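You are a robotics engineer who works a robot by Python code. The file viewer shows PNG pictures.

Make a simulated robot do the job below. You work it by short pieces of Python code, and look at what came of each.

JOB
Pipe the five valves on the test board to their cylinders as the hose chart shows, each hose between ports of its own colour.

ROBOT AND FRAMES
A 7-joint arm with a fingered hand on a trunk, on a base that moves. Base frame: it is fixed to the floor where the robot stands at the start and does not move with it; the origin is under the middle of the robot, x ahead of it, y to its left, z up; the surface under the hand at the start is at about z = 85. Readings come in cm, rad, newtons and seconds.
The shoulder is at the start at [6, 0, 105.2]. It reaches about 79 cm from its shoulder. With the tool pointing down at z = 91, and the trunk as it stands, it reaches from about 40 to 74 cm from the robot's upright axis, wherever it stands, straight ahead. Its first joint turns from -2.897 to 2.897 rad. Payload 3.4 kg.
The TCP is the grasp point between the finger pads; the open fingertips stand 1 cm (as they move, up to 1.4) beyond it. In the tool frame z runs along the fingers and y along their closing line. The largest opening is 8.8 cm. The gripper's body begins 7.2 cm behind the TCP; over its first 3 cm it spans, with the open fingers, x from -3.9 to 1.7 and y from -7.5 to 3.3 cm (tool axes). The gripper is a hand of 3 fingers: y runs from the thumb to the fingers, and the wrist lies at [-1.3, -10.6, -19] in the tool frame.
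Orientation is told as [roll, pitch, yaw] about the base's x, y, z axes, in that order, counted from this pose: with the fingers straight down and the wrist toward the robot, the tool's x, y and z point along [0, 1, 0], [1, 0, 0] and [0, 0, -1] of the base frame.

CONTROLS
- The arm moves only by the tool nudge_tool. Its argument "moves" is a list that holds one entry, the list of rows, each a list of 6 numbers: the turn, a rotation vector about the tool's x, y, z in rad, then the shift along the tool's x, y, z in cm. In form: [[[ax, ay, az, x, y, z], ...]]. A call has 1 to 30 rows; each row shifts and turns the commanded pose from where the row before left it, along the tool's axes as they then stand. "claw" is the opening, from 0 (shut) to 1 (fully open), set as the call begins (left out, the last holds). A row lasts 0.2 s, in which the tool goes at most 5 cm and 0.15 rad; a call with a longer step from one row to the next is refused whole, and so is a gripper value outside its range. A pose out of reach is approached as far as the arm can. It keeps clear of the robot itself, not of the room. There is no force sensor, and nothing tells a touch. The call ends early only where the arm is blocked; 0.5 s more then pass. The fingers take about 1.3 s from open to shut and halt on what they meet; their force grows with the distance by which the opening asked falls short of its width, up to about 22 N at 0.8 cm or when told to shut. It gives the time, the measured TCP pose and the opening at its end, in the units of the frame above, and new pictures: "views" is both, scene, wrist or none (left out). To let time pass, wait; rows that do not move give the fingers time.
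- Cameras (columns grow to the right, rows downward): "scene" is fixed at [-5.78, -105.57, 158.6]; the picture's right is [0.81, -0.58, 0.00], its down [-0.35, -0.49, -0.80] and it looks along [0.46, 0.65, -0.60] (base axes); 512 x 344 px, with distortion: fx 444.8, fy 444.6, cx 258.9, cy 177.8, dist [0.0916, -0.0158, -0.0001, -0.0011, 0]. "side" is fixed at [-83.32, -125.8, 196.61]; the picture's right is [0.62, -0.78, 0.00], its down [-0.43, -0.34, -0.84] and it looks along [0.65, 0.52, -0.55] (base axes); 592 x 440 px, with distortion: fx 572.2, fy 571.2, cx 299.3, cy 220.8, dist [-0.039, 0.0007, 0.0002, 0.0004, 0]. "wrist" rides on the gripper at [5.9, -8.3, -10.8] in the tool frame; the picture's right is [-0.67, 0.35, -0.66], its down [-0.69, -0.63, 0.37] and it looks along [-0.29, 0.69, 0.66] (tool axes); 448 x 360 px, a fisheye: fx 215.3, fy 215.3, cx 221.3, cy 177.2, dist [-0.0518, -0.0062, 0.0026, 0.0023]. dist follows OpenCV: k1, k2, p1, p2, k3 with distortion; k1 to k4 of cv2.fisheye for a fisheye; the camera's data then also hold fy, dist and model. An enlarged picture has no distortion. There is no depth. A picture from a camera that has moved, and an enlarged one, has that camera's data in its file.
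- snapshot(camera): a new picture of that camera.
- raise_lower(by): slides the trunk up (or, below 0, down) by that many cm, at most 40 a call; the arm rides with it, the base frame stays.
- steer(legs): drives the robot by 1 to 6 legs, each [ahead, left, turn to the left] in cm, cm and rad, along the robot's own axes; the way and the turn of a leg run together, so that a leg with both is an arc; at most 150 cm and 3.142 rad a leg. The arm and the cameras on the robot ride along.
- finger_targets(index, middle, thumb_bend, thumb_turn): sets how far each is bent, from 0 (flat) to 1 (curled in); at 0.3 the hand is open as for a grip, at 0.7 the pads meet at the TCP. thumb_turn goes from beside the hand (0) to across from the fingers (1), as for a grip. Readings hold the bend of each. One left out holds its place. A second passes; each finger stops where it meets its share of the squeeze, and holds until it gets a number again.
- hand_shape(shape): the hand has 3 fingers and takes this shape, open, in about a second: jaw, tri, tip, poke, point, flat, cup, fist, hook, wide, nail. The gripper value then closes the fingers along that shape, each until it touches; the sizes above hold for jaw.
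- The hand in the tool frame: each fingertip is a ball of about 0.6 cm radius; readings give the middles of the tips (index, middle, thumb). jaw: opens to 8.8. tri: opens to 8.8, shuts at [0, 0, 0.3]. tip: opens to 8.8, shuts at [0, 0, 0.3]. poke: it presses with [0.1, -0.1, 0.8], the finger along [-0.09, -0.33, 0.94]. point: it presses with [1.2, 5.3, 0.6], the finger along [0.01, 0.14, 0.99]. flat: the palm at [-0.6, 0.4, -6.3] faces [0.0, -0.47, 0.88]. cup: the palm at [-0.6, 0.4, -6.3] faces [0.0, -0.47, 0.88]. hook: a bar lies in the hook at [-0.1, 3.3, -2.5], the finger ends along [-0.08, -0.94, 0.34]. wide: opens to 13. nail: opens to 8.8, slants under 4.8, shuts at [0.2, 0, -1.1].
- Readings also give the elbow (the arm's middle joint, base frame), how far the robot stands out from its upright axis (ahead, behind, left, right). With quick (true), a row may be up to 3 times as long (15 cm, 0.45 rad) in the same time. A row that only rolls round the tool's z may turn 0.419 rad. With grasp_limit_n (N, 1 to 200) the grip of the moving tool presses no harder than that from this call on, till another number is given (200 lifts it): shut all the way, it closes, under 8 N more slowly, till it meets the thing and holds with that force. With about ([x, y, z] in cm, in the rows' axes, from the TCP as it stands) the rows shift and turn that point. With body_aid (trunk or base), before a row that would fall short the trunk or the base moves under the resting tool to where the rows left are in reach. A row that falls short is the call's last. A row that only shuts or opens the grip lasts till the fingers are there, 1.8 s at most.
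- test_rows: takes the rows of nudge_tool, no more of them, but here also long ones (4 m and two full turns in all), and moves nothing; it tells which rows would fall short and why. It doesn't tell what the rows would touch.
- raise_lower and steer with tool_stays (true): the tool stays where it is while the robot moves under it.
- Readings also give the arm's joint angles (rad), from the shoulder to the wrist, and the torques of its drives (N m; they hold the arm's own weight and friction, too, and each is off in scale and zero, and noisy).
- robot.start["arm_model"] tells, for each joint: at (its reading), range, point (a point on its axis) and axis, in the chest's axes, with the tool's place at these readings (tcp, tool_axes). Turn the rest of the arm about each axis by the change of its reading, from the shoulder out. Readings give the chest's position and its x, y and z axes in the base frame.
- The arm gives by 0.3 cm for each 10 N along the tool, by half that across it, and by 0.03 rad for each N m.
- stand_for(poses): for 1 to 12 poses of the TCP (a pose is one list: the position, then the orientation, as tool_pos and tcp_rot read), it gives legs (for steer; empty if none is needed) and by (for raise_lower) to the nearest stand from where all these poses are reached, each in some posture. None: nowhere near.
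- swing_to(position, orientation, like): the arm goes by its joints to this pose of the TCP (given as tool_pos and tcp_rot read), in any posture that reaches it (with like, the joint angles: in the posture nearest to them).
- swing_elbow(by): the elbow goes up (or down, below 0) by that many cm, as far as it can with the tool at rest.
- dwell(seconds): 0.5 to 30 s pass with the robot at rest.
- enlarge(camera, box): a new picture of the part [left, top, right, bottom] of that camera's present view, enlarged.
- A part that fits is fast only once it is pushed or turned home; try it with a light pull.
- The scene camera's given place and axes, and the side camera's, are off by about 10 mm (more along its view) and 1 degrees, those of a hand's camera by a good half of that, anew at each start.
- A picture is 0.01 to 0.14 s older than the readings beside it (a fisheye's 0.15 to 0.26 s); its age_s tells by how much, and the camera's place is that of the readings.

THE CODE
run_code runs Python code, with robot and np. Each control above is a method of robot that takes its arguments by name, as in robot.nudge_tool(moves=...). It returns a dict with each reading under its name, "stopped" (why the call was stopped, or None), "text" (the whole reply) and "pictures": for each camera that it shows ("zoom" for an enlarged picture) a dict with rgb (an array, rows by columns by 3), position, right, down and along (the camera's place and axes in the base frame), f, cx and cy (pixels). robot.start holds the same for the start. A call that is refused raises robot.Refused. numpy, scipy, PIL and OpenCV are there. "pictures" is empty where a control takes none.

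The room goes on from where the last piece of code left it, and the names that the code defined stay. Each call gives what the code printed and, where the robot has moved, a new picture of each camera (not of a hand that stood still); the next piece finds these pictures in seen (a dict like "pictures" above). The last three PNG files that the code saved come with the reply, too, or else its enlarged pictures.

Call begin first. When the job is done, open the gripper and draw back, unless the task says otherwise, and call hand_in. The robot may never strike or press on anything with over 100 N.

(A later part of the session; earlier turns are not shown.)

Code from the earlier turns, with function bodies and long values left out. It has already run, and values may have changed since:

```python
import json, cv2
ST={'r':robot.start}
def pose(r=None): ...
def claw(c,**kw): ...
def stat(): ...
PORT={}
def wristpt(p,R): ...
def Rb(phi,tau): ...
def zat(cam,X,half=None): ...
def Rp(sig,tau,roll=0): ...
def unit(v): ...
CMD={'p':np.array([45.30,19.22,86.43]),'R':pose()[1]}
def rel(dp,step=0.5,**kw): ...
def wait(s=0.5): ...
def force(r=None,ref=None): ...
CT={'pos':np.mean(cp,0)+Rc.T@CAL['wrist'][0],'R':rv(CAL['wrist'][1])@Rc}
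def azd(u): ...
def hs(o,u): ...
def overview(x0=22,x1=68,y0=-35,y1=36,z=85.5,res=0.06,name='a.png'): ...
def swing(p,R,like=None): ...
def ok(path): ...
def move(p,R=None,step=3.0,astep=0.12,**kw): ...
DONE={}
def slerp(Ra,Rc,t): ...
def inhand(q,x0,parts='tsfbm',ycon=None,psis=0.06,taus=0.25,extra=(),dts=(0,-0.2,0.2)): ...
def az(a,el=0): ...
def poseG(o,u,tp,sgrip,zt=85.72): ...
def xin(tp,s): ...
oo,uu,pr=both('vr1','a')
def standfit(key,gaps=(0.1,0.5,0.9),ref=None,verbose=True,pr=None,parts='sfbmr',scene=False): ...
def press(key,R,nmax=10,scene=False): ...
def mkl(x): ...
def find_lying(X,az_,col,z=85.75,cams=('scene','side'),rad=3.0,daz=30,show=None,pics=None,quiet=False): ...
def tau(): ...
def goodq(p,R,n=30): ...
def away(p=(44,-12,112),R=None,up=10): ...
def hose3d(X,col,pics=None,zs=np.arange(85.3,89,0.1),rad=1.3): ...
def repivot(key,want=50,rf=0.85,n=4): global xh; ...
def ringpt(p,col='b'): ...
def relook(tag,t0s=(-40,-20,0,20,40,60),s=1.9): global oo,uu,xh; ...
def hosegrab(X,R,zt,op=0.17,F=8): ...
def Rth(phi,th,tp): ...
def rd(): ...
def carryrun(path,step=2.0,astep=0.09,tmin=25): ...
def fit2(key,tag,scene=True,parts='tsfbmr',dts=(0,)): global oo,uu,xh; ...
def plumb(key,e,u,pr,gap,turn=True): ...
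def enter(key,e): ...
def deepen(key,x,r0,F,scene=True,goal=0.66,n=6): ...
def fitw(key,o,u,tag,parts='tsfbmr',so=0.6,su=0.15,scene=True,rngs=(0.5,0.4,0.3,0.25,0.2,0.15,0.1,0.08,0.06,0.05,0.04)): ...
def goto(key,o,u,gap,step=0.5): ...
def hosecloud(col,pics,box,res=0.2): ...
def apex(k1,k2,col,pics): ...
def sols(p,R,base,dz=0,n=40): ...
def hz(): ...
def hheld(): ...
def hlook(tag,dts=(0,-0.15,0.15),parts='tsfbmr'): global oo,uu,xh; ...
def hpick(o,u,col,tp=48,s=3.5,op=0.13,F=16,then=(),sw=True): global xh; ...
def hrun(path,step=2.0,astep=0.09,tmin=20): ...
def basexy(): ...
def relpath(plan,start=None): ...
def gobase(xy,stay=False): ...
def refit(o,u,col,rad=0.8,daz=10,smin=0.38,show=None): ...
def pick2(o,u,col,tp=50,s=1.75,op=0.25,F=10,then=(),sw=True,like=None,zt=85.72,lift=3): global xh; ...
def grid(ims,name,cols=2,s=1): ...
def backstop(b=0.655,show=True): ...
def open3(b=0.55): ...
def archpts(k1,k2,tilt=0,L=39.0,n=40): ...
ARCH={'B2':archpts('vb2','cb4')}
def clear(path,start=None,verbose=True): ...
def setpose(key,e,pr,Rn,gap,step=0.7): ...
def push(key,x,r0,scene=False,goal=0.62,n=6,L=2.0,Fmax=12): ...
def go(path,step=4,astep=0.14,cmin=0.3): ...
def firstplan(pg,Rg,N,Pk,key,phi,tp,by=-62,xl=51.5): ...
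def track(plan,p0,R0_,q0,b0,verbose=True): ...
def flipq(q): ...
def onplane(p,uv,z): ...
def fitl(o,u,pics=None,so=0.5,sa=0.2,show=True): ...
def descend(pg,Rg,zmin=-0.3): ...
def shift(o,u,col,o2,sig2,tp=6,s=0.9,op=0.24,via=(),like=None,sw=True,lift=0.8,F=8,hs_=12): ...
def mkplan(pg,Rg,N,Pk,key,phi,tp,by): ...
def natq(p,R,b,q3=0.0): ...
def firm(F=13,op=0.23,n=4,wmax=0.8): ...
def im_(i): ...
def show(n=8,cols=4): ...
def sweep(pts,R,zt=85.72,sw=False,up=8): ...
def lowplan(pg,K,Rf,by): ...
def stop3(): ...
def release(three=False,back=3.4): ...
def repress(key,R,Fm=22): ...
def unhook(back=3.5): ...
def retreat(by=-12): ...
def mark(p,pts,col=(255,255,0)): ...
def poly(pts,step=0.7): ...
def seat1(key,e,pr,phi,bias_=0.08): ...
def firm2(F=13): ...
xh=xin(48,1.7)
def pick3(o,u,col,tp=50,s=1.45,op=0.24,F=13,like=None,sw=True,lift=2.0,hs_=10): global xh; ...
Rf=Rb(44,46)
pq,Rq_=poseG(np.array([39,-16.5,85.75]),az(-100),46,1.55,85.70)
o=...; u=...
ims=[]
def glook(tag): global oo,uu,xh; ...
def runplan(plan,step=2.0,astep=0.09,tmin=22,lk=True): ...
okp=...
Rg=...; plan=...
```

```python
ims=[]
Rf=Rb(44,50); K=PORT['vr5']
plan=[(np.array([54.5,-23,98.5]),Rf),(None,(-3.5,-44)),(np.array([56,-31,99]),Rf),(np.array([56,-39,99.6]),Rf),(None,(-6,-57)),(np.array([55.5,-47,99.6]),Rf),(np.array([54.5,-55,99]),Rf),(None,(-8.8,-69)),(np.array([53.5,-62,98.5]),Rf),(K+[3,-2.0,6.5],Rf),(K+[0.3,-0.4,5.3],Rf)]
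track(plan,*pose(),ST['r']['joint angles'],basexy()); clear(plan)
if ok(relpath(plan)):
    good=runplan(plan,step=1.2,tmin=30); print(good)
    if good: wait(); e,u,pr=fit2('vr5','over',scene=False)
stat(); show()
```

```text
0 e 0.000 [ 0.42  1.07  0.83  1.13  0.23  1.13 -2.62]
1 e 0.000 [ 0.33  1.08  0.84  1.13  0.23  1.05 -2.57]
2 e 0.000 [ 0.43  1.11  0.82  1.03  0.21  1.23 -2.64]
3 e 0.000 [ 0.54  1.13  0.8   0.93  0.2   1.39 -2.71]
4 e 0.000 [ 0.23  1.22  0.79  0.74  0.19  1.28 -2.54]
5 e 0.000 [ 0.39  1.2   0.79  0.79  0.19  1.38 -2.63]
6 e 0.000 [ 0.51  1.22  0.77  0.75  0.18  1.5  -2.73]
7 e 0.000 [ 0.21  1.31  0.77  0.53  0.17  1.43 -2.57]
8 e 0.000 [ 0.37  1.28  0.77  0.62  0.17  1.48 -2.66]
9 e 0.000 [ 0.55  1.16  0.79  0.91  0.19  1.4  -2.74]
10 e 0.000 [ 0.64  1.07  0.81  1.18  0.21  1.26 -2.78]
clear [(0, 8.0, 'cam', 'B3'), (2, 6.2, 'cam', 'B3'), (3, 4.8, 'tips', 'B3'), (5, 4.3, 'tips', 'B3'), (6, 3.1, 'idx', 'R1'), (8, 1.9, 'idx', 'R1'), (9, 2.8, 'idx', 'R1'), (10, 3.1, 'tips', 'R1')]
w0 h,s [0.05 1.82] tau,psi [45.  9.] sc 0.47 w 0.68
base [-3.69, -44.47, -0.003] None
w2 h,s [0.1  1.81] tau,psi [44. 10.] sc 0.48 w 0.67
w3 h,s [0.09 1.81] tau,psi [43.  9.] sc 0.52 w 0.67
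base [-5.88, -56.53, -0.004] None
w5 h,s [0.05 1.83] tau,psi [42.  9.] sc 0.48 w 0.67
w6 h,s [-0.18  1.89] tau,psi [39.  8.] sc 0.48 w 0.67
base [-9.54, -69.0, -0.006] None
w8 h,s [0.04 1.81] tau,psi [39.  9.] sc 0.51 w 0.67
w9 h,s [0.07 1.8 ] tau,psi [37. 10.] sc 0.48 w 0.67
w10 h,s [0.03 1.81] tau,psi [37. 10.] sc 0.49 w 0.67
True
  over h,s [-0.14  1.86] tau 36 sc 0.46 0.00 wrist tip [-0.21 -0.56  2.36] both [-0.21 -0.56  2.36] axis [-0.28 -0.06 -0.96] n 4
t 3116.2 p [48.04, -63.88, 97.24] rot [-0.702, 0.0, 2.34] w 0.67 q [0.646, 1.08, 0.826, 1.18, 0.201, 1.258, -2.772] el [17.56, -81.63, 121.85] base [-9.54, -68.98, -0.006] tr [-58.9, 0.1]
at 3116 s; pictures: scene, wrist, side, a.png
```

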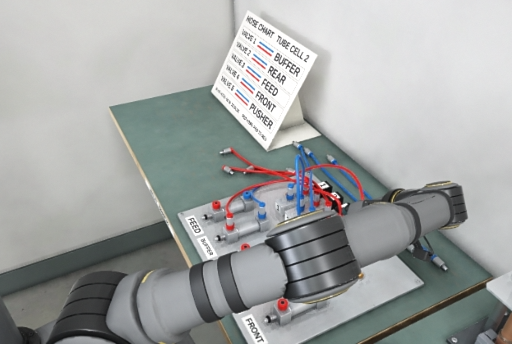

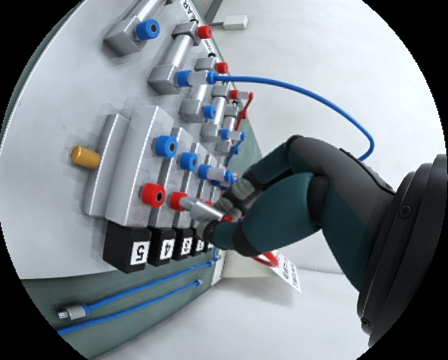

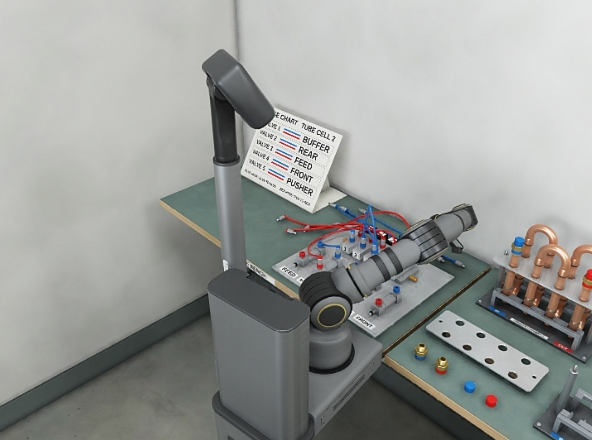

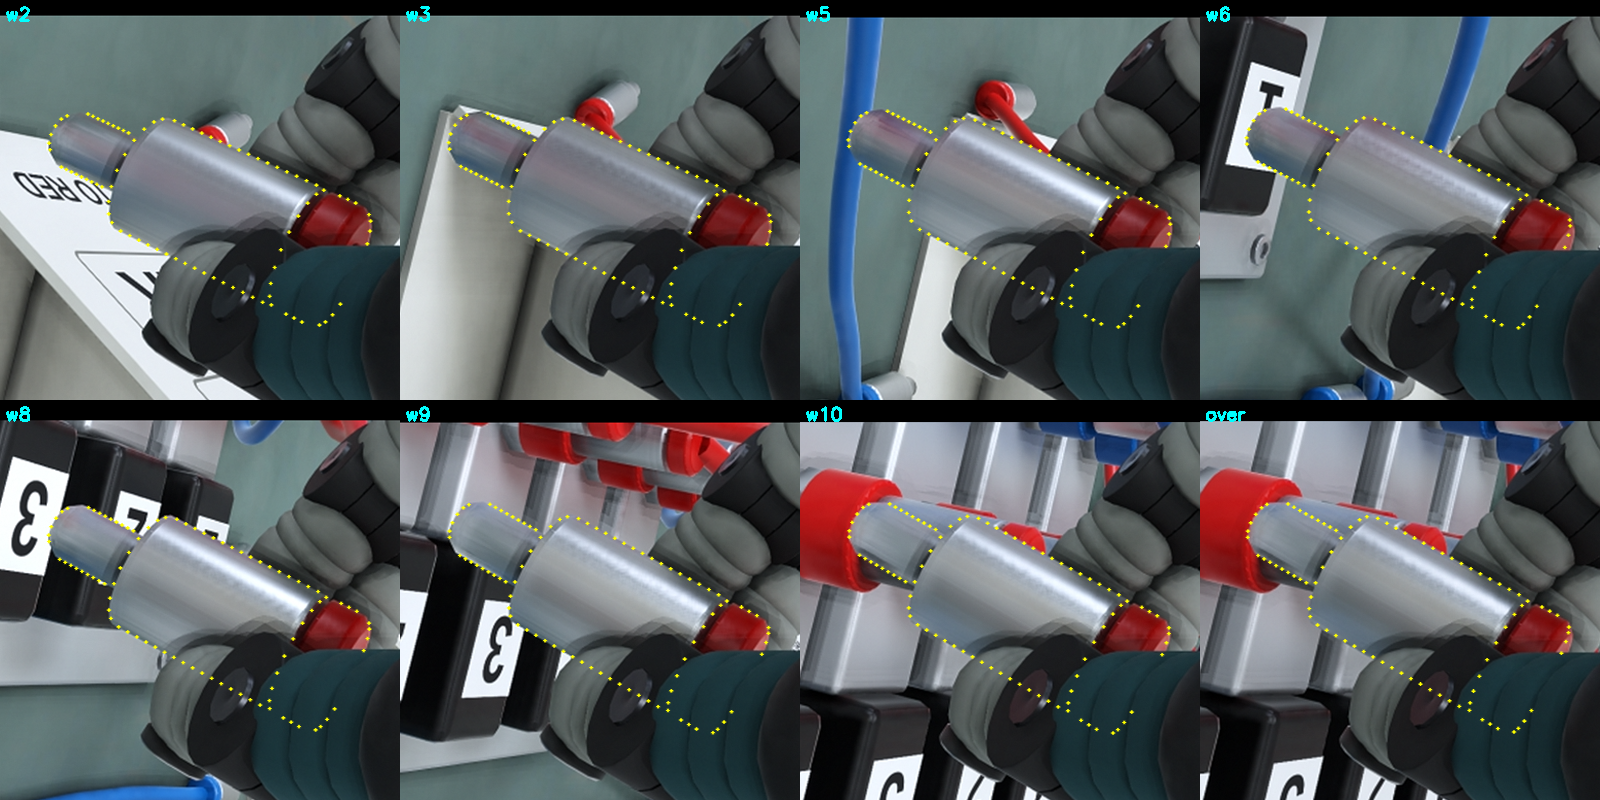

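```python
ims=[]
def seat2(key,e,u,pr,bias_=0.08,goal=0.52):
    plumb(key,e,u,pr,0.9); e,u,pr=fit2(key,'b',scene=False)
    if np.linalg.norm(e[:2])>0.25 or np.linalg.norm(u[:2])>0.07:
        plumb(key,e,u,pr,0.6); e,u,pr=fit2(key,'c',scene=False)
    if np.linalg.norm(e[:2])>0.3 or tau()<24: print('not lined up'); return None
    v=unit(np.r_[(PORT[key]-pr[0]-pr[1]@CT['pos'])[:2],0])
    for k,b_ in enumerate((bias_*0.5,bias_+0.06,-0.12)):
        r0,F,z=enter(key,e+b_*v); x,im=standfit(key,[1.2+z+0.05],scene=False); ims.append(im)
        if x[0]<1.05 and standfit.s>0.3 and np.abs(x[3:]).max()<0.15: x,F=push(key,x,r0,goal=goal); return x
        rel([0,0,0.25-z-0.1],step=0.2); wait(); e,u,pr=fit2(key,'re',scene=False)
    return None
x=seat2('vr5',e,u,pr); print(x); stat(); show()
```

```text
b h,s [0.05 1.81] tau 36 sc 0.51 0.00 wrist tip [-0.09 -0.18  0.99] both [-0.09 -0.18  0.99] axis [-0.    0.02 -1.  ] n 4
  enter [(-0.05, -0.3), (-0.2, 0.7), (-0.35, 3.3)]
  vr5 gap 0.92 lean(deg) x -0.1 y -2.0 off [-0.02 -0.01] score 0.46 n 4
  vr5 gap 0.79 lean(deg) x -0.6 y -1.6 off [-0.04  0.01] score 0.46 n 3
   F [-0.4 -0.5  5.8] 0.67 [ 0.91 -1.35]
  vr5 gap 0.64 lean(deg) x -0.0 y -0.9 off [-0.04  0.02] score 0.46 n 3
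   F [-0.6 -0.9  5.2] 0.67 [ 0.91 -1.35]
  vr5 gap 0.58 lean(deg) x -0.7 y -1.0 off [-0.05  0.02] score 0.45 n 3
   F [ 0.1 -0.   6.9] 0.67 [ 0.91 -1.35]
  vr5 gap 0.56 lean(deg) x -0.5 y -1.3 off [-0.06  0.03] score 0.43 n 2
   F [-0.1  0.2  8. ] 0.67 [ 0.91 -1.35]
  vr5 gap 0.52 lean(deg) x 0.2 y -0.3 off [-0.05  0.02] score 0.44 n 2
   F [-0.6 -0.7 10.6] 0.67 [ 0.91 -1.38]
[ 0.52  0.   -0.01 -0.05  0.02]
t 3128.2 p [47.37, -63.22, 93.96] rot [-0.951, 0.153, 2.322] w 0.67 q [0.958, 1.328, 1.203, 1.477, -0.197, 0.93, -2.862] el [14.0, -88.42, 116.79] base [-9.54, -68.98, -0.006] tr [-58.9, 0.1]
at 3128 s; pictures: scene, wrist, side, a.png
```

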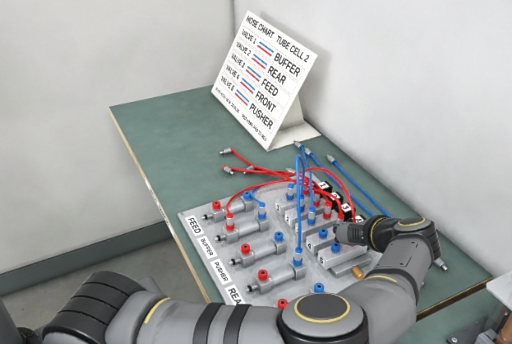

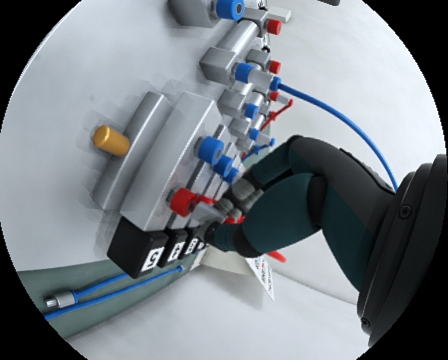

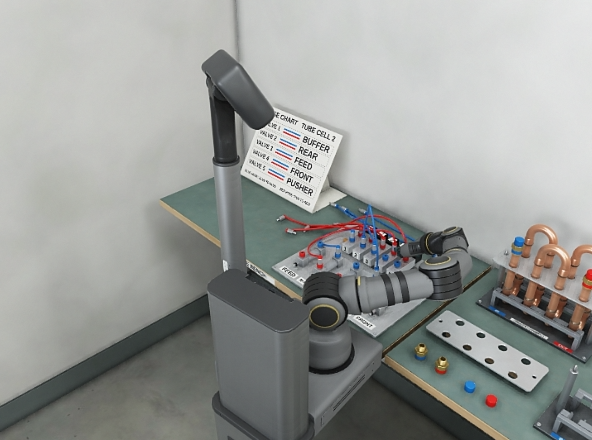

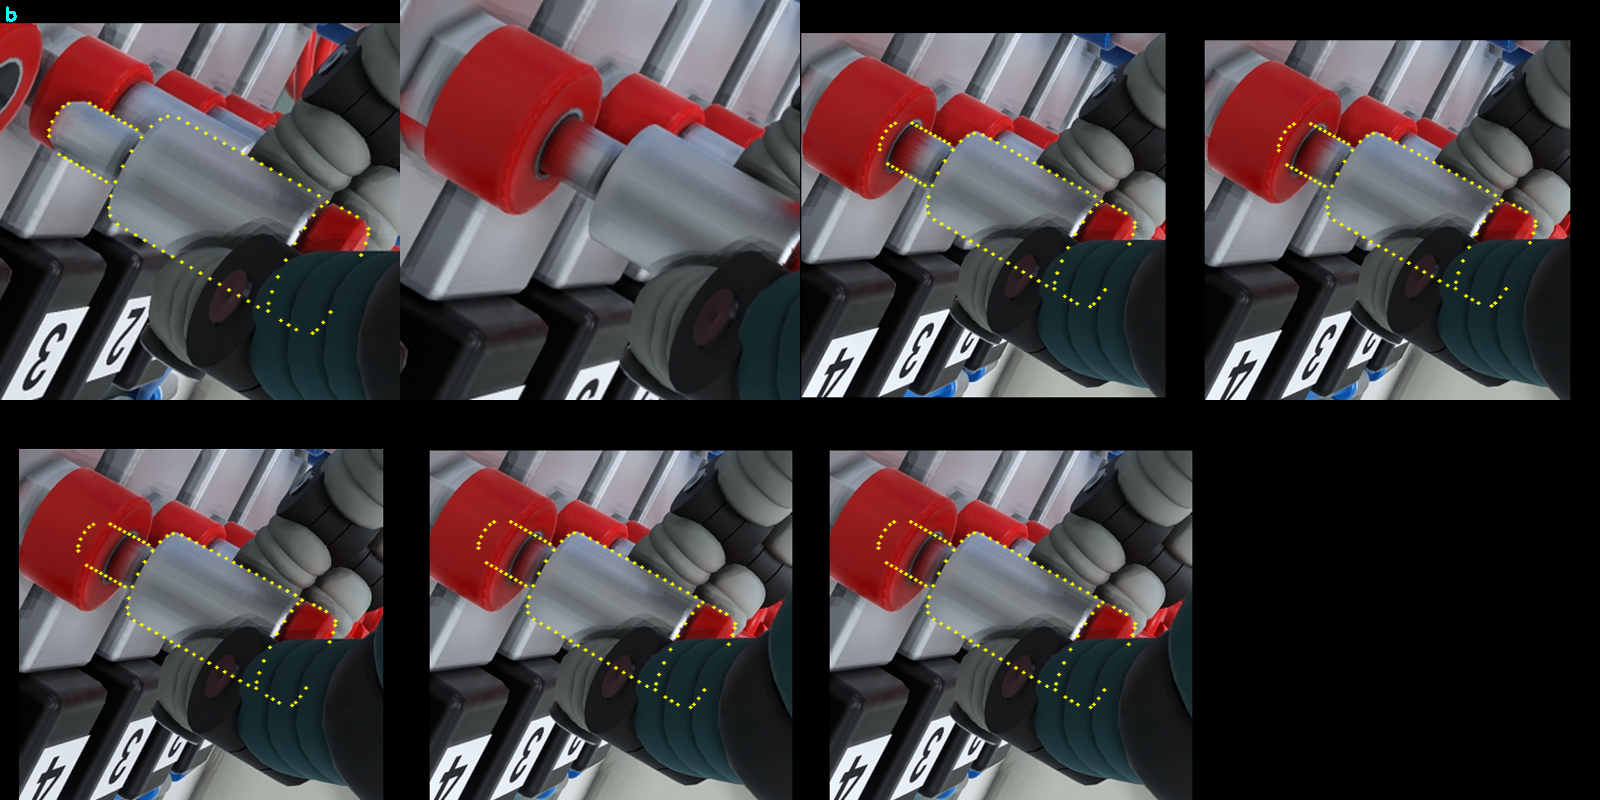

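```python
ims=[]
release(True); x,im=standfit('vr5',[0.5],scene=False); ims.append(im)
if x[0]<0.75: print(press('vr5',Rb(44,50)))
print(DONE); stat(); show()
```

```text
[0.6, 0.93, 0.61, 1.0] [[0.02, 1.57, 0.28], [-0.68, -0.28, -3.87], [0.07, -1.6, 0.32]]
  vr5 gap 0.56 lean(deg) x -0.0 y -2.0 off [-0.04 -0.04] score 0.68 n 4
  vr5 gap 0.54 lean(deg) x 1.1 y -0.3 off [-0.02 -0.03] score 0.64 n 4
  press 0 over 0.56 F [ 0.  2. 10.] gap 0.45 lean 1.1 -2.7 [0.1, 0.91, 0.34]
  press 1 over 0.62 F [ 1.  2. 11.] gap 0.26 lean 0.6 -0.5 [0.17, 0.86, 0.32]
  press 2 over 0.62 F [ 1.  2. 11.] gap 0.03 lean 0.6 -0.4 [0.07, 0.78, 0.39]
  press 3 over 0.80 F [ 2.  2. 19.] gap -0.02 lean -0.0 -1.8 [0.17, 0.73, 0.41]
  vr5 gap -0.05 lean(deg) x 0.0 y 0.1 off [-0.02 -0.03] score 0.58 n 4
[-0.05  0.    0.   -0.02 -0.03]
{'vb1': 1, 'cb2': 1, 'vr1': 1, 'cr2': 1, 'vb2': 1, 'cb4': 1, 'vr2': 1, 'vr3': 1, 'vr4': 1, 'vb3': 1, 'vr5': 1}
t 3153.9 p [47.97, -63.88, 97.02] rot [-0.696, 0.002, 2.339] w 0.53 q [0.775, 1.278, 1.187, 1.173, -0.199, 1.264, -2.566] el [17.14, -85.01, 117.7] base [-9.54, -68.98, -0.006] tr [-58.9, 0.1]
at 3154 s; pictures: scene, wrist, side, a.png
```

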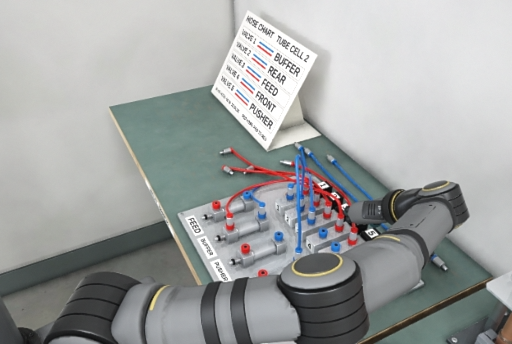

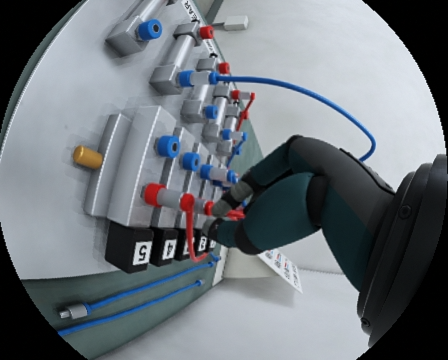

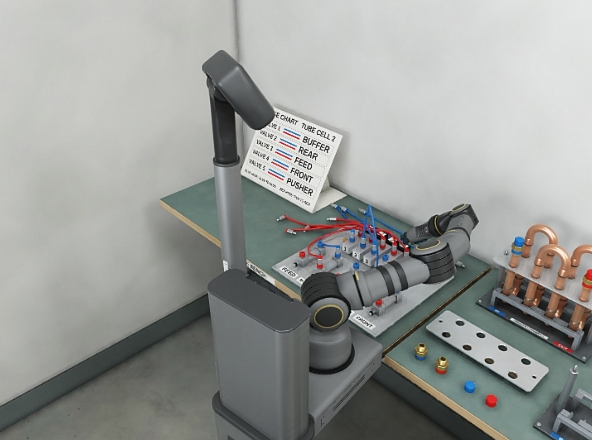

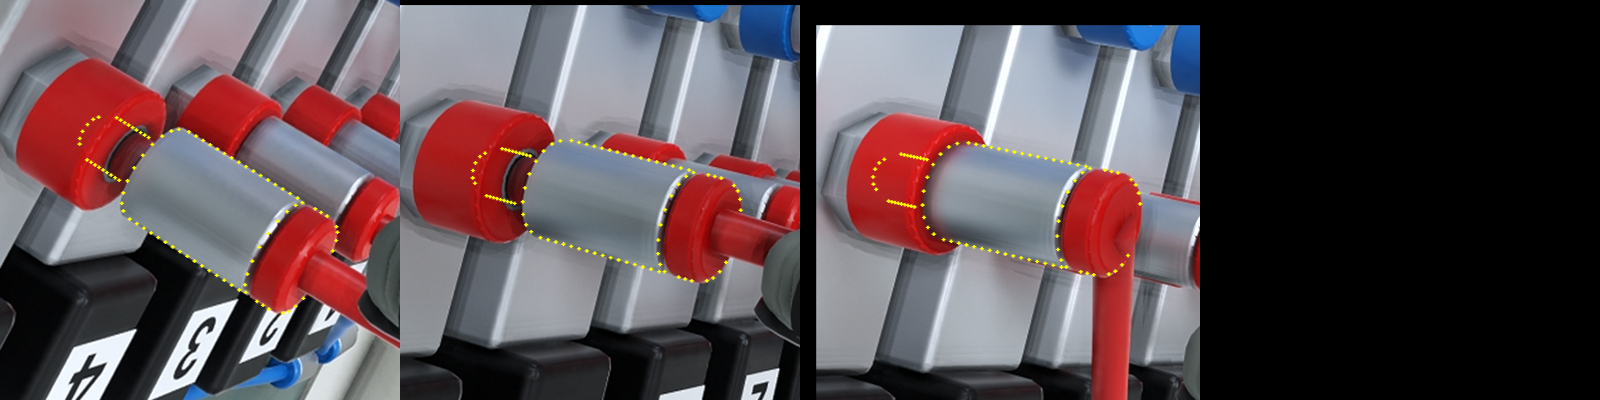

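```python
ims=[]
claw(0.15); p=CMD['p'].copy()
print(go([(p+[0,-1.5,3],CMD['R']),(np.array([52,-66,106]),Rb(30,48)),(np.array([52,-66,112]),Rb(-10,55))],cmin=0.1))
ARCH['R3']=poly([PORT['vr5']+[0,0,1],PORT['vr5']+[0,0,2.7],(52,-61,94.3),(55,-52,94),(57,-42,91),(58,-31,86.5)])
overview(44,76,-82,-16,res=0.05,name='b.png')
X=np.array([61.2,-68.3,85.75]); oB4,uB4=find_lying(X,-97,'b',rad=1.2,daz=15,pics=[zat('scene',X),zat('side',X)],show=ims)
X=np.array([62.5,-74.5,85.75]); oB5,uB5=find_lying(X,-97,'b',rad=1.2,daz=15,pics=[zat('scene',X),zat('side',X)],show=ims)
stat()
```

```text
True
plug [ 60.71 -69.7   85.75] az -97.1 scores 5.6 0.46
plug [ 62.22 -76.12  85.75] az -100.0 scores 5.6 0.49
t 3158.0 p [51.94, -66.12, 112.23] rot [-0.617, -0.007, 1.393] w 1.31 q [0.918, 0.681, 1.176, 1.478, -0.051, 0.675, -1.648] el [9.95, -81.18, 130.94] base [-9.54, -68.98, -0.006] tr [-58.9, 0.1]
at 3158 s; pictures: scene, wrist, side, b.png
```

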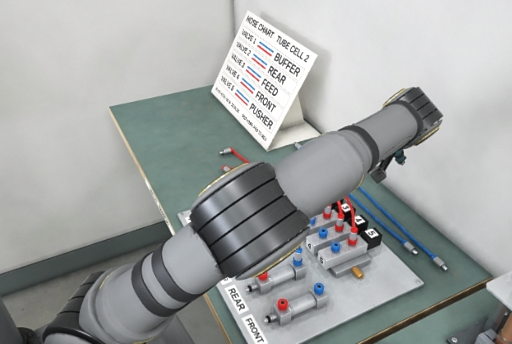

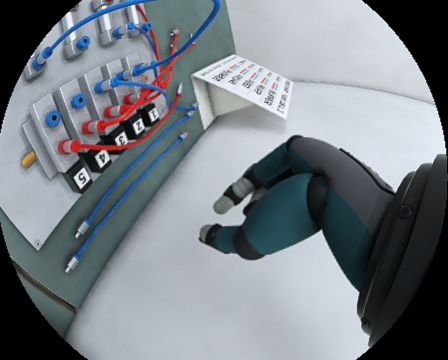

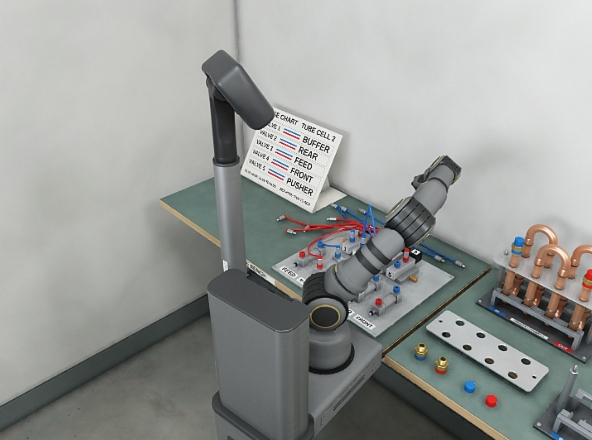

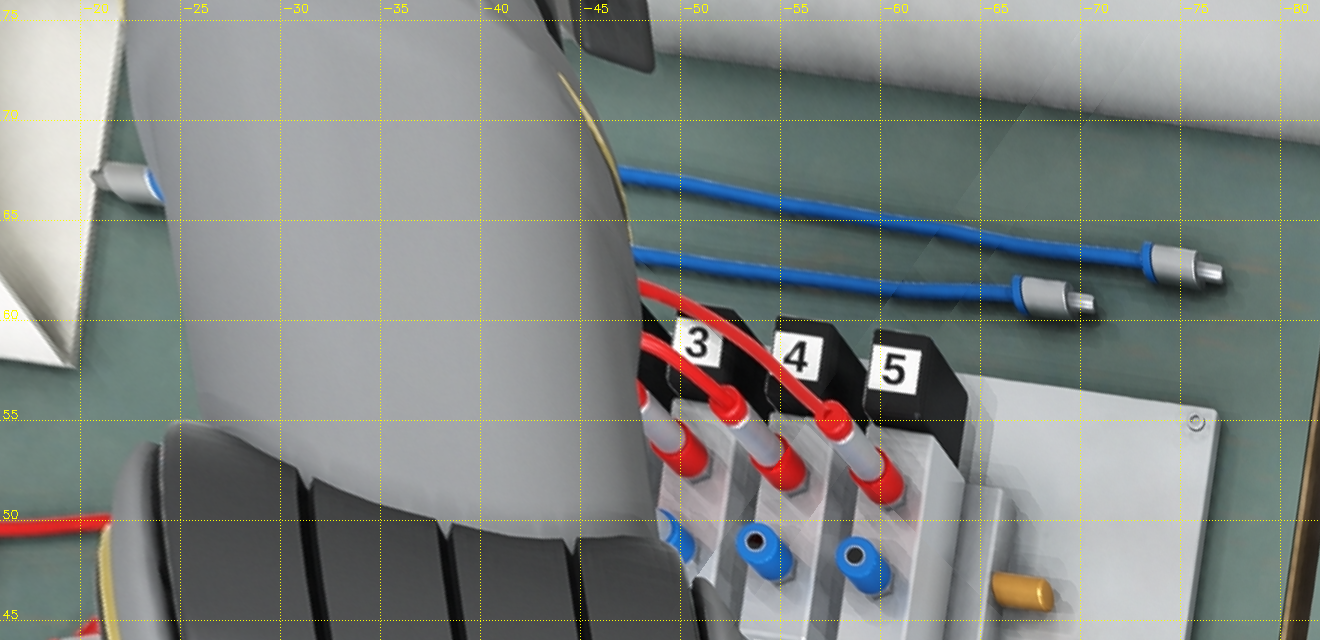

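```python
ims=[]
def relocplan(pg,Rg,far=(55,17),near=(38,-16)):
    y0=pg[1]; x0=min(pg[0],61)
    up=[(pg+[0,0,5],Rg),(np.array([x0,y0+1,100]),Rb(-97,85)),(np.array([x0,y0+3,115]),Rb(-80,58)),(np.array([60.5,-62,127]),Rb(-55,35)),(None,(-7,-56)),(np.array([60,-52,135.5]),Rb(-40,20)),
        (None,(-4,-40)),(np.array([58.5,-38,136]),Rb(-40,20)),(None,(-3,-22)),(np.array([53,-24,135]),Rb(-40,25))]
    F=np.array(far,float); N=np.array(near,float); d=unit(N-F); Z=lambda p,z:np.r_[p,z]
    dn=[(None,(-3,-2)),(np.array([52,0,132]),Rb(-50,32)),(None,(-3,14)),(Z(F-3*d,131),Rb(-55,30)),(Z(F-2*d,127),Rb(-55,32)),(Z(F+5*d,124),Rb(-60,38)),(None,(-5,2)),(Z(F+15*d,120),Rb(-70,50)),(Z(F+26*d,110),Rb(-85,62)),(None,(-12,-16)),(Z(F+34*d,98),Rb(-100,72)),(Z(N,90),Rb(-100,72))]
    return up,dn
tp=198; pg,Rg=poseG(oB4,uB4,tp,1.1); print(pg,wristpt(pg,Rg),pg+Rg@CT['pos'])
up,dn=relocplan(pg,Rg)
pre=[(np.array([56,-68,108]),Rb(-60,70)),(pg+[0,0,9],Rg),(pg,Rg)]
track(pre+up+dn,*pose(),ST['r']['joint angles'],basexy()); clear(pre+up+dn)
```

```text
[ 60.88 -68.75  85.99] [ 49.48 -74.49 103.66] [ 52.99 -65.49  98.08]
0 e 0.000 [ 0.25  0.58  0.4   1.31 -0.28  0.57 -0.46]
1 e 0.000 [0.27 1.   0.34 1.05 0.01 0.46 0.03]
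2 e 0.000 [ 0.27  1.21  0.36  1.    0.    0.32 -0.03]
3 e 0.000 [0.27 1.08 0.34 1.04 0.01 0.39 0.01]
4 e 0.000 [-0.09  0.93 -0.05  0.93 -0.23  0.67  0.29]
5 e 0.000 [-0.24  0.91 -0.1   0.55 -0.44  1.02 -0.07]
6 e 0.000 [-0.32  0.64 -0.07  0.77 -0.57  0.79 -0.48]
7 e 0.000 [-0.02  0.39  0.    1.15 -0.39  0.56 -0.74]
8 e 0.000 [-0.14  0.3   0.07  1.14 -0.49  0.47 -0.87]
9 e 0.000 [ 0.51  0.18  0.35  1.29  0.33  0.41 -1.76]
10 e 0.000 [ 0.06  0.09  0.24  1.38 -0.48  0.42 -0.88]
11 e 0.000 [ 0.54  0.13  0.23  1.34  0.63  0.49 -2.04]
12 e 0.000 [ 0.46 -0.17  0.42  1.63  0.14  0.44 -1.38]
13 e 0.000 [ 0.49  0.06 -0.07  1.4   0.88  0.72 -2.24]
14 e 0.000 [ 0.51 -0.14  0.67  1.62 -0.42  0.58 -0.64]
15 e 0.000 [ 0.44 -0.09  0.16  1.6   0.28  0.52 -1.51]
16 e 0.000 [ 0.25  0.15  0.69  1.41 -1.02  0.79 -0.18]
17 e 0.000 [ 0.29  0.11  0.66  1.56 -1.02  0.68 -0.09]
18 e 0.000 [ 0.41 -0.05  0.57  1.76 -0.75  0.55 -0.21]
19 e 0.000 [ 0.14  0.23  0.74  1.49 -1.15  0.92  0.14]
20 e 0.000 [ 0.38 -0.02  0.64  1.77 -0.74  0.72  0.07]
21 e 0.000 [ 0.52 -0.1   0.47  2.11 -0.61  0.46  0.17]
22 e 0.000 [ 0.15  0.37  0.72  1.64 -1.11  0.98  0.76]
23 e 0.000 [ 0.24  0.38  0.57  1.99 -1.29  0.72  1.3 ]
24 e 0.000 [ 0.2   0.53  0.44  2.09 -1.68  0.64  1.67]
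clear [(0, 9.1, 'cam', 'B2'), (1, 8.9, 'cam', 'B2'), (2, 3.1, 'cam', 'R3'), (3, 3.3, 'cam', 'R3'), (4, 7.4, 'cam', 'R3'), (5, 10.5, 'cam', 'B2'), (6, 13.2, 'cam', 'B2'), (8, 17.9, 'cam', 'B2'), (10, 22.8, 'cam', 'B2'), (12, 28.3, 'cam', 'B2'), (14, 38.4, 'cam', 'B2'), (16, 52.3, 'tips', 'B3'), (17, 58.3, 'tips', 'B3'), (18, 52.6, 'tips', 'B3'), (20, 45.6, 'tips', 'B3'), (21, 35.0, 'tips', 'R1'), (23, 25.0, 'tips', 'R1'), (24, 21.6, 'idx', 'R3')]
at 3158 s; pictures: none, as the robot has not moved
```

```python
ims=[]
def vpinch(o,u,col,tp,s=1.1,op=0.22,F=12):
    pg,Rg=poseG(o,u,tp,s,85.70); claw(op); move(pg+[0,0,8],Rg); wait()
    o,u,sc=refit(o,u,col,rad=0.7,daz=10,show=ims)
    if sc<0.38: o,u,sc=fitl(o,u)
    if sc<0.36: print('no clear view'); return False
    pg,Rg=poseG(o,u,tp,s,85.70); descend(pg,Rg); rel([0,0,0.04]); w=firm2(F); ims.append(hz()); T=np.array(ST['r']['fingertips']); return T[0,1]-T[2,1]>1.6
go(pre[:1])
if vpinch(oB4,uB4,'b',tp):
    if ok(relpath(up)):
        for k,s_ in enumerate(up):
            runplan([s_],step=2.5,astep=0.09,lk=False)
            if s_[0] is not None:
                T=np.array(ST['r']['fingertips']); print(k,ST['r']['width'],round(T[0,1]-T[2,1],2))
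                if k in (1,3,7): ims.append(hz())
                if T[0,1]-T[2,1]<1.4: print('lost'); break
stat(); show()
```

```text
refit [ 60.65 -69.73] az -97.2 sc 0.61
  touch [(0.06, 1.5), (-0.02, 3.6)] tips [85.71 85.83]
  light 0.44 firm 0.55 [[0.1, 1.02, 0.38], [-0.06, -1.28, 0.31]]
0 0.4 2.3
1 0.39 2.19
2 0.42 2.19
3 0.5 2.19
base [-6.63, -56.57, -0.01] None
5 0.5 2.19
base [-4.09, -39.49, -0.014] None
7 0.58 2.25
base [-2.87, -22.36, -0.008] None
9 0.59 2.05
t 3196.6 p [52.72, -23.93, 135.1] rot [-1.134, 0.002, 0.873] w 0.59 q [0.431, -0.159, 0.41, 1.613, 0.119, 0.452, -1.356] el [2.44, -20.67, 137.49] base [-2.87, -22.37, -0.008] tr [-58.8, 0.2]
at 3197 s; pictures: scene, wrist, side, a.png
```

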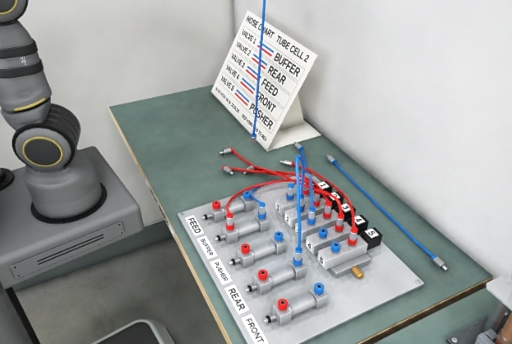

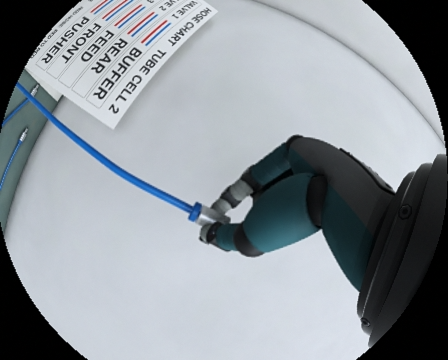

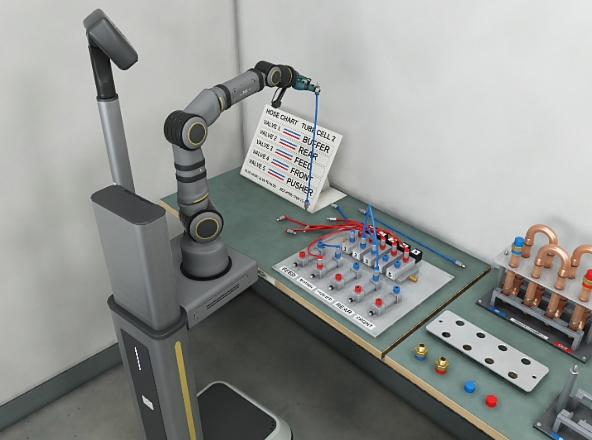

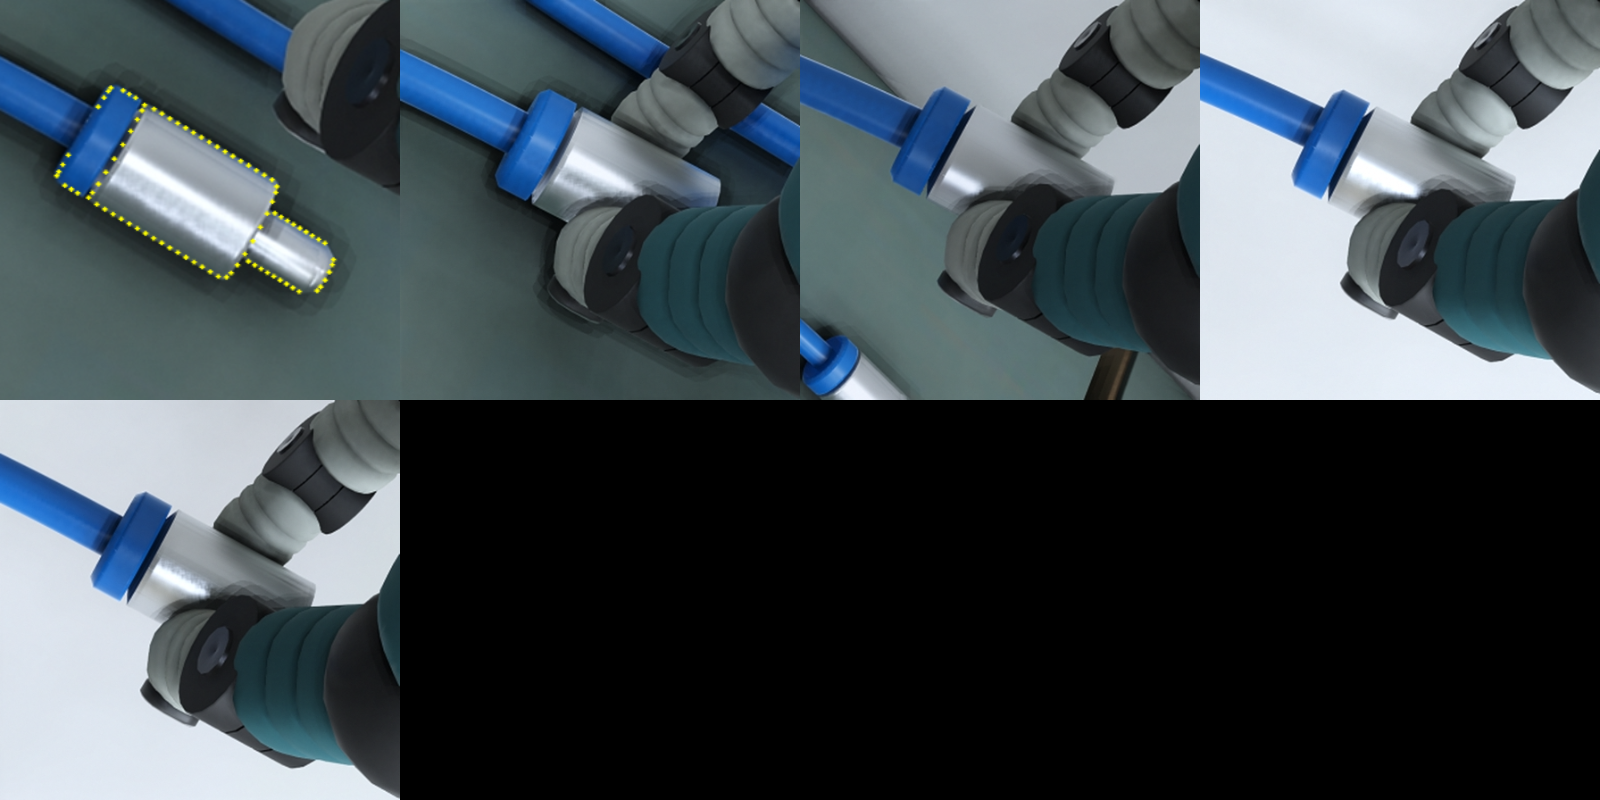

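```python
ims=[]
def laydown(dn,near,sig,tp):
    if not ok(relpath(dn)): return False
    for k,s_ in enumerate(dn):
        runplan([s_],step=2.5,astep=0.09,lk=False)
        if k==3: wait(1.5)
        if k in (5,8): ims.append(zat('scene',np.array([50,8,90.]),60))
        T=np.array(ST['r']['fingertips'])
        if T[0,1]-T[2,1]<1.4: print('lost',k); return False
    pd,Rd=poseG(np.r_[near,85.75],az(sig),tp,1.1)
    move(pd+[0,0,2],Rd,step=1.2); r0=move(pd+[0,0,1.0],Rd,step=0.5)
    for z in (0.7,0.5,0.3):
        r=move(pd+[0,0,z],Rd,step=0.3)
        if force(r,r0)[2]>2.5: break
    ims.append(hz()); claw(0.28); rel([0,0,8],step=2); wait(); return True
print(laydown(dn,(37.5,-18),-100,175))
move(CMD['p']+[-2,0,12],step=4)
overview(30,72,-36,30,res=0.06,name='b.png'); stat(); show()
```

```text
base [-3.35, -2.43, -0.013] None
base [-2.58, 13.98, -0.011] None
base [-5.42, 2.11, -0.003] None
base [-11.7, -15.87, -0.014] None
True
t 3240.0 p [35.92, -17.05, 106.64] rot [-0.087, 0.002, -0.178] w 2.7 q [0.332, -0.04, 0.372, 2.11, -0.401, 0.48, 0.485] el [-3.35, -15.6, 137.62] base [-11.7, -15.87, -0.014] tr [-58.8, 0.2]
at 3240 s; pictures: scene, wrist, side, b.png, a.png
```

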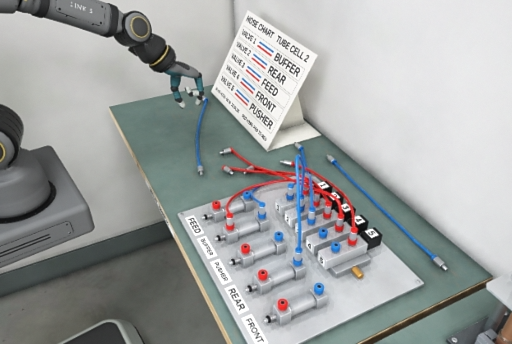

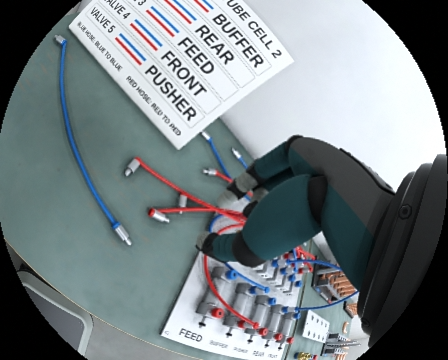

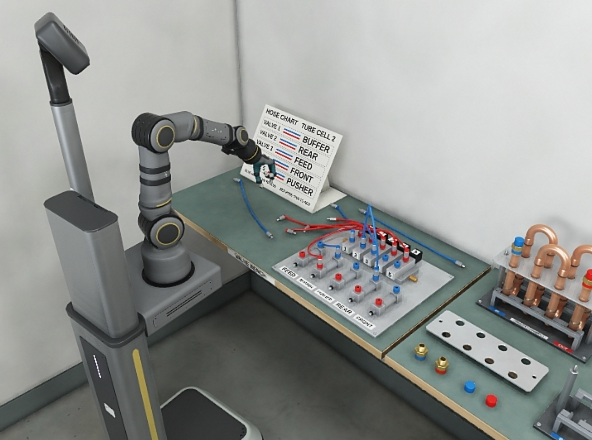

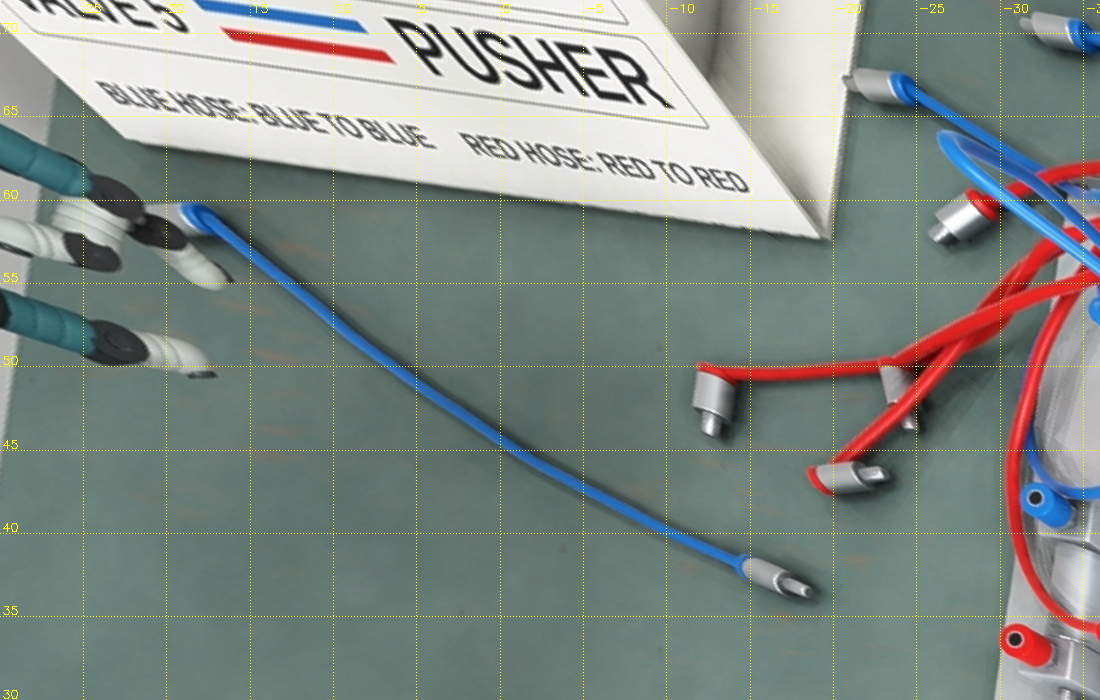

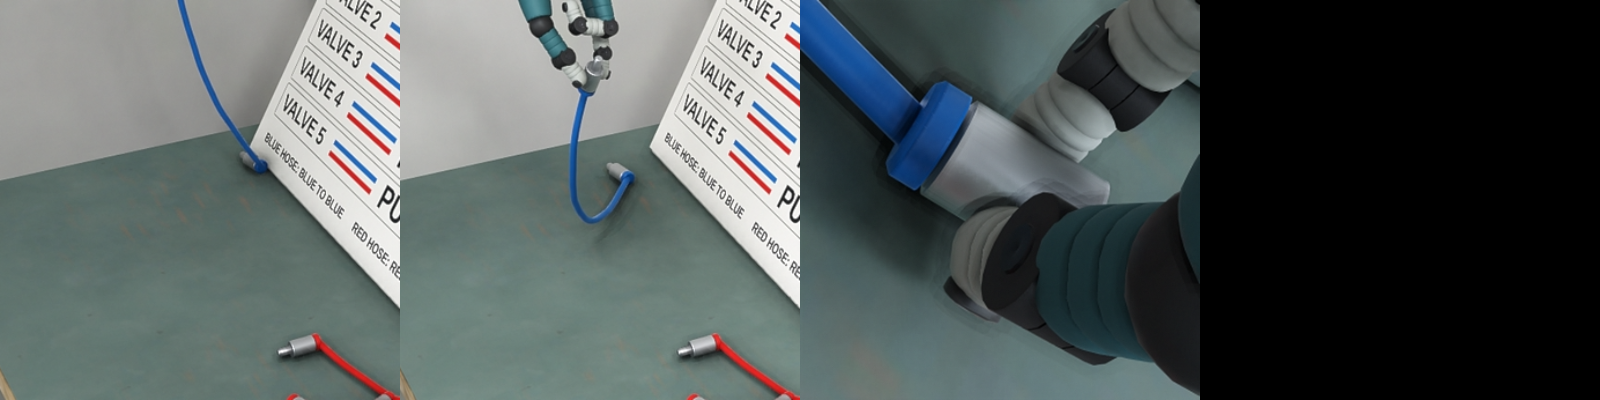

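```python
ims=[]
def nearpick(X,sig,col,s=1.6,tp=50,by=-8,bs=True):
    X=np.r_[X,85.75]; o,u=find_lying(X,sig,col,rad=1.2,daz=14,pics=[zat('scene',X),zat('side',X)],show=ims)
    p=CMD['p']; move([38,p[1],max(p[2],110)],step=4); gobase((-3.8,by))
    pg,Rg=poseG(o,u,tp,s,85.70); pa=np.array([36,o[1],104.]); Ra=Rp(azd(u),22); qs=[a for a in natq(pa,Ra,basexy(),0.3) if a[5]>0 and a[6]<0]
    w,m,_=track([(pg+[0,0,9],Rg),(pg,Rg)],pa,Ra,qs[0],basexy())
    if w>0.02: return False
    swing(pa,Ra,like=qs[0]); okp=pick3(o,u,col,tp=tp,s=s,sw=False,lift=2)
    if not okp and xh is not None: okp=glook('re')>0.35
    if okp and bs: stop3()
    return okp
Rf=Rb(46,48)
if nearpick((37.1,-16.2),-113,'b'):
    Rg=CMD['R'].copy()
    plan=[(np.array([40,-15,91.]),slerp(Rg,Rf,0.3)),(None,(-3,-30)),(np.array([45,-14,95]),slerp(Rg,Rf,0.65)),(None,(-4,-40)),(np.array([51,-16,98]),Rf)]
    if ok(relpath(plan)): print(runplan(plan,tmin=34))
stat(); show()
```

```text
plug [ 36.79 -17.71  85.75] az -112.6 scores 4.6 0.42
base [-3.65, -8.08, -0.012] None
0 e 0.000 [ 0.06  1.03  0.19  1.2  -0.43  1.94 -2.26]
1 e 0.000 [ 0.04  1.28  0.17  1.05 -0.45  1.83 -2.23]
  refit [ 36.55 -17.73] az -112.9 sc 0.49
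  touch [(-0.02, 0.1), (-0.1, 3.4)] tips [85.65 85.92]
  light 0.78 firm 0.83 [[0.13, 1.15, 0.44], [0.02, -1.1, 0.19]]
lift h,s [-0.18  1.91] tau,psi [49.  1.] sc 0.47 w 0.81 axis [-0.4  -0.91  0.01]
  backstop [0.64, 0.64, 0.66, 1.0] [[0.13, 1.15, 0.44], [-1.02, 1.2, 0.27], [0.12, -1.18, 0.2]]
   [0.65, 0.66, 0.66, 1.0] [[0.13, 1.15, 0.44], [-1.0, 0.82, 0.5], [0.23, -1.15, 0.28]]
stop h,s [-0.19  1.89] tau,psi [46.  1.] sc 0.48 w 0.66 axis [-0.41 -0.91  0.07]
w0 h,s [-0.13  1.88] tau,psi [42.  3.] sc 0.41 w 0.66
base [-3.47, -29.81, -0.01] None
w2 h,s [-0.18  1.93] tau,psi [44.  4.] sc 0.39 w 0.66
base [-3.79, -39.91, -0.01] None
w4 h,s [-0.03  1.89] tau,psi [38.  6.] sc 0.52 w 0.66
True
t 3284.5 p [51.03, -16.08, 97.98] rot [-0.733, 0.001, 2.371] w 0.66 q [0.387, 1.023, 0.915, 1.356, 0.239, 0.915, -2.608] el [25.05, -46.63, 123.15] base [-3.78, -39.9, -0.01] tr [-58.8, 0.2]
at 3285 s; pictures: scene, wrist, side, a.png
```

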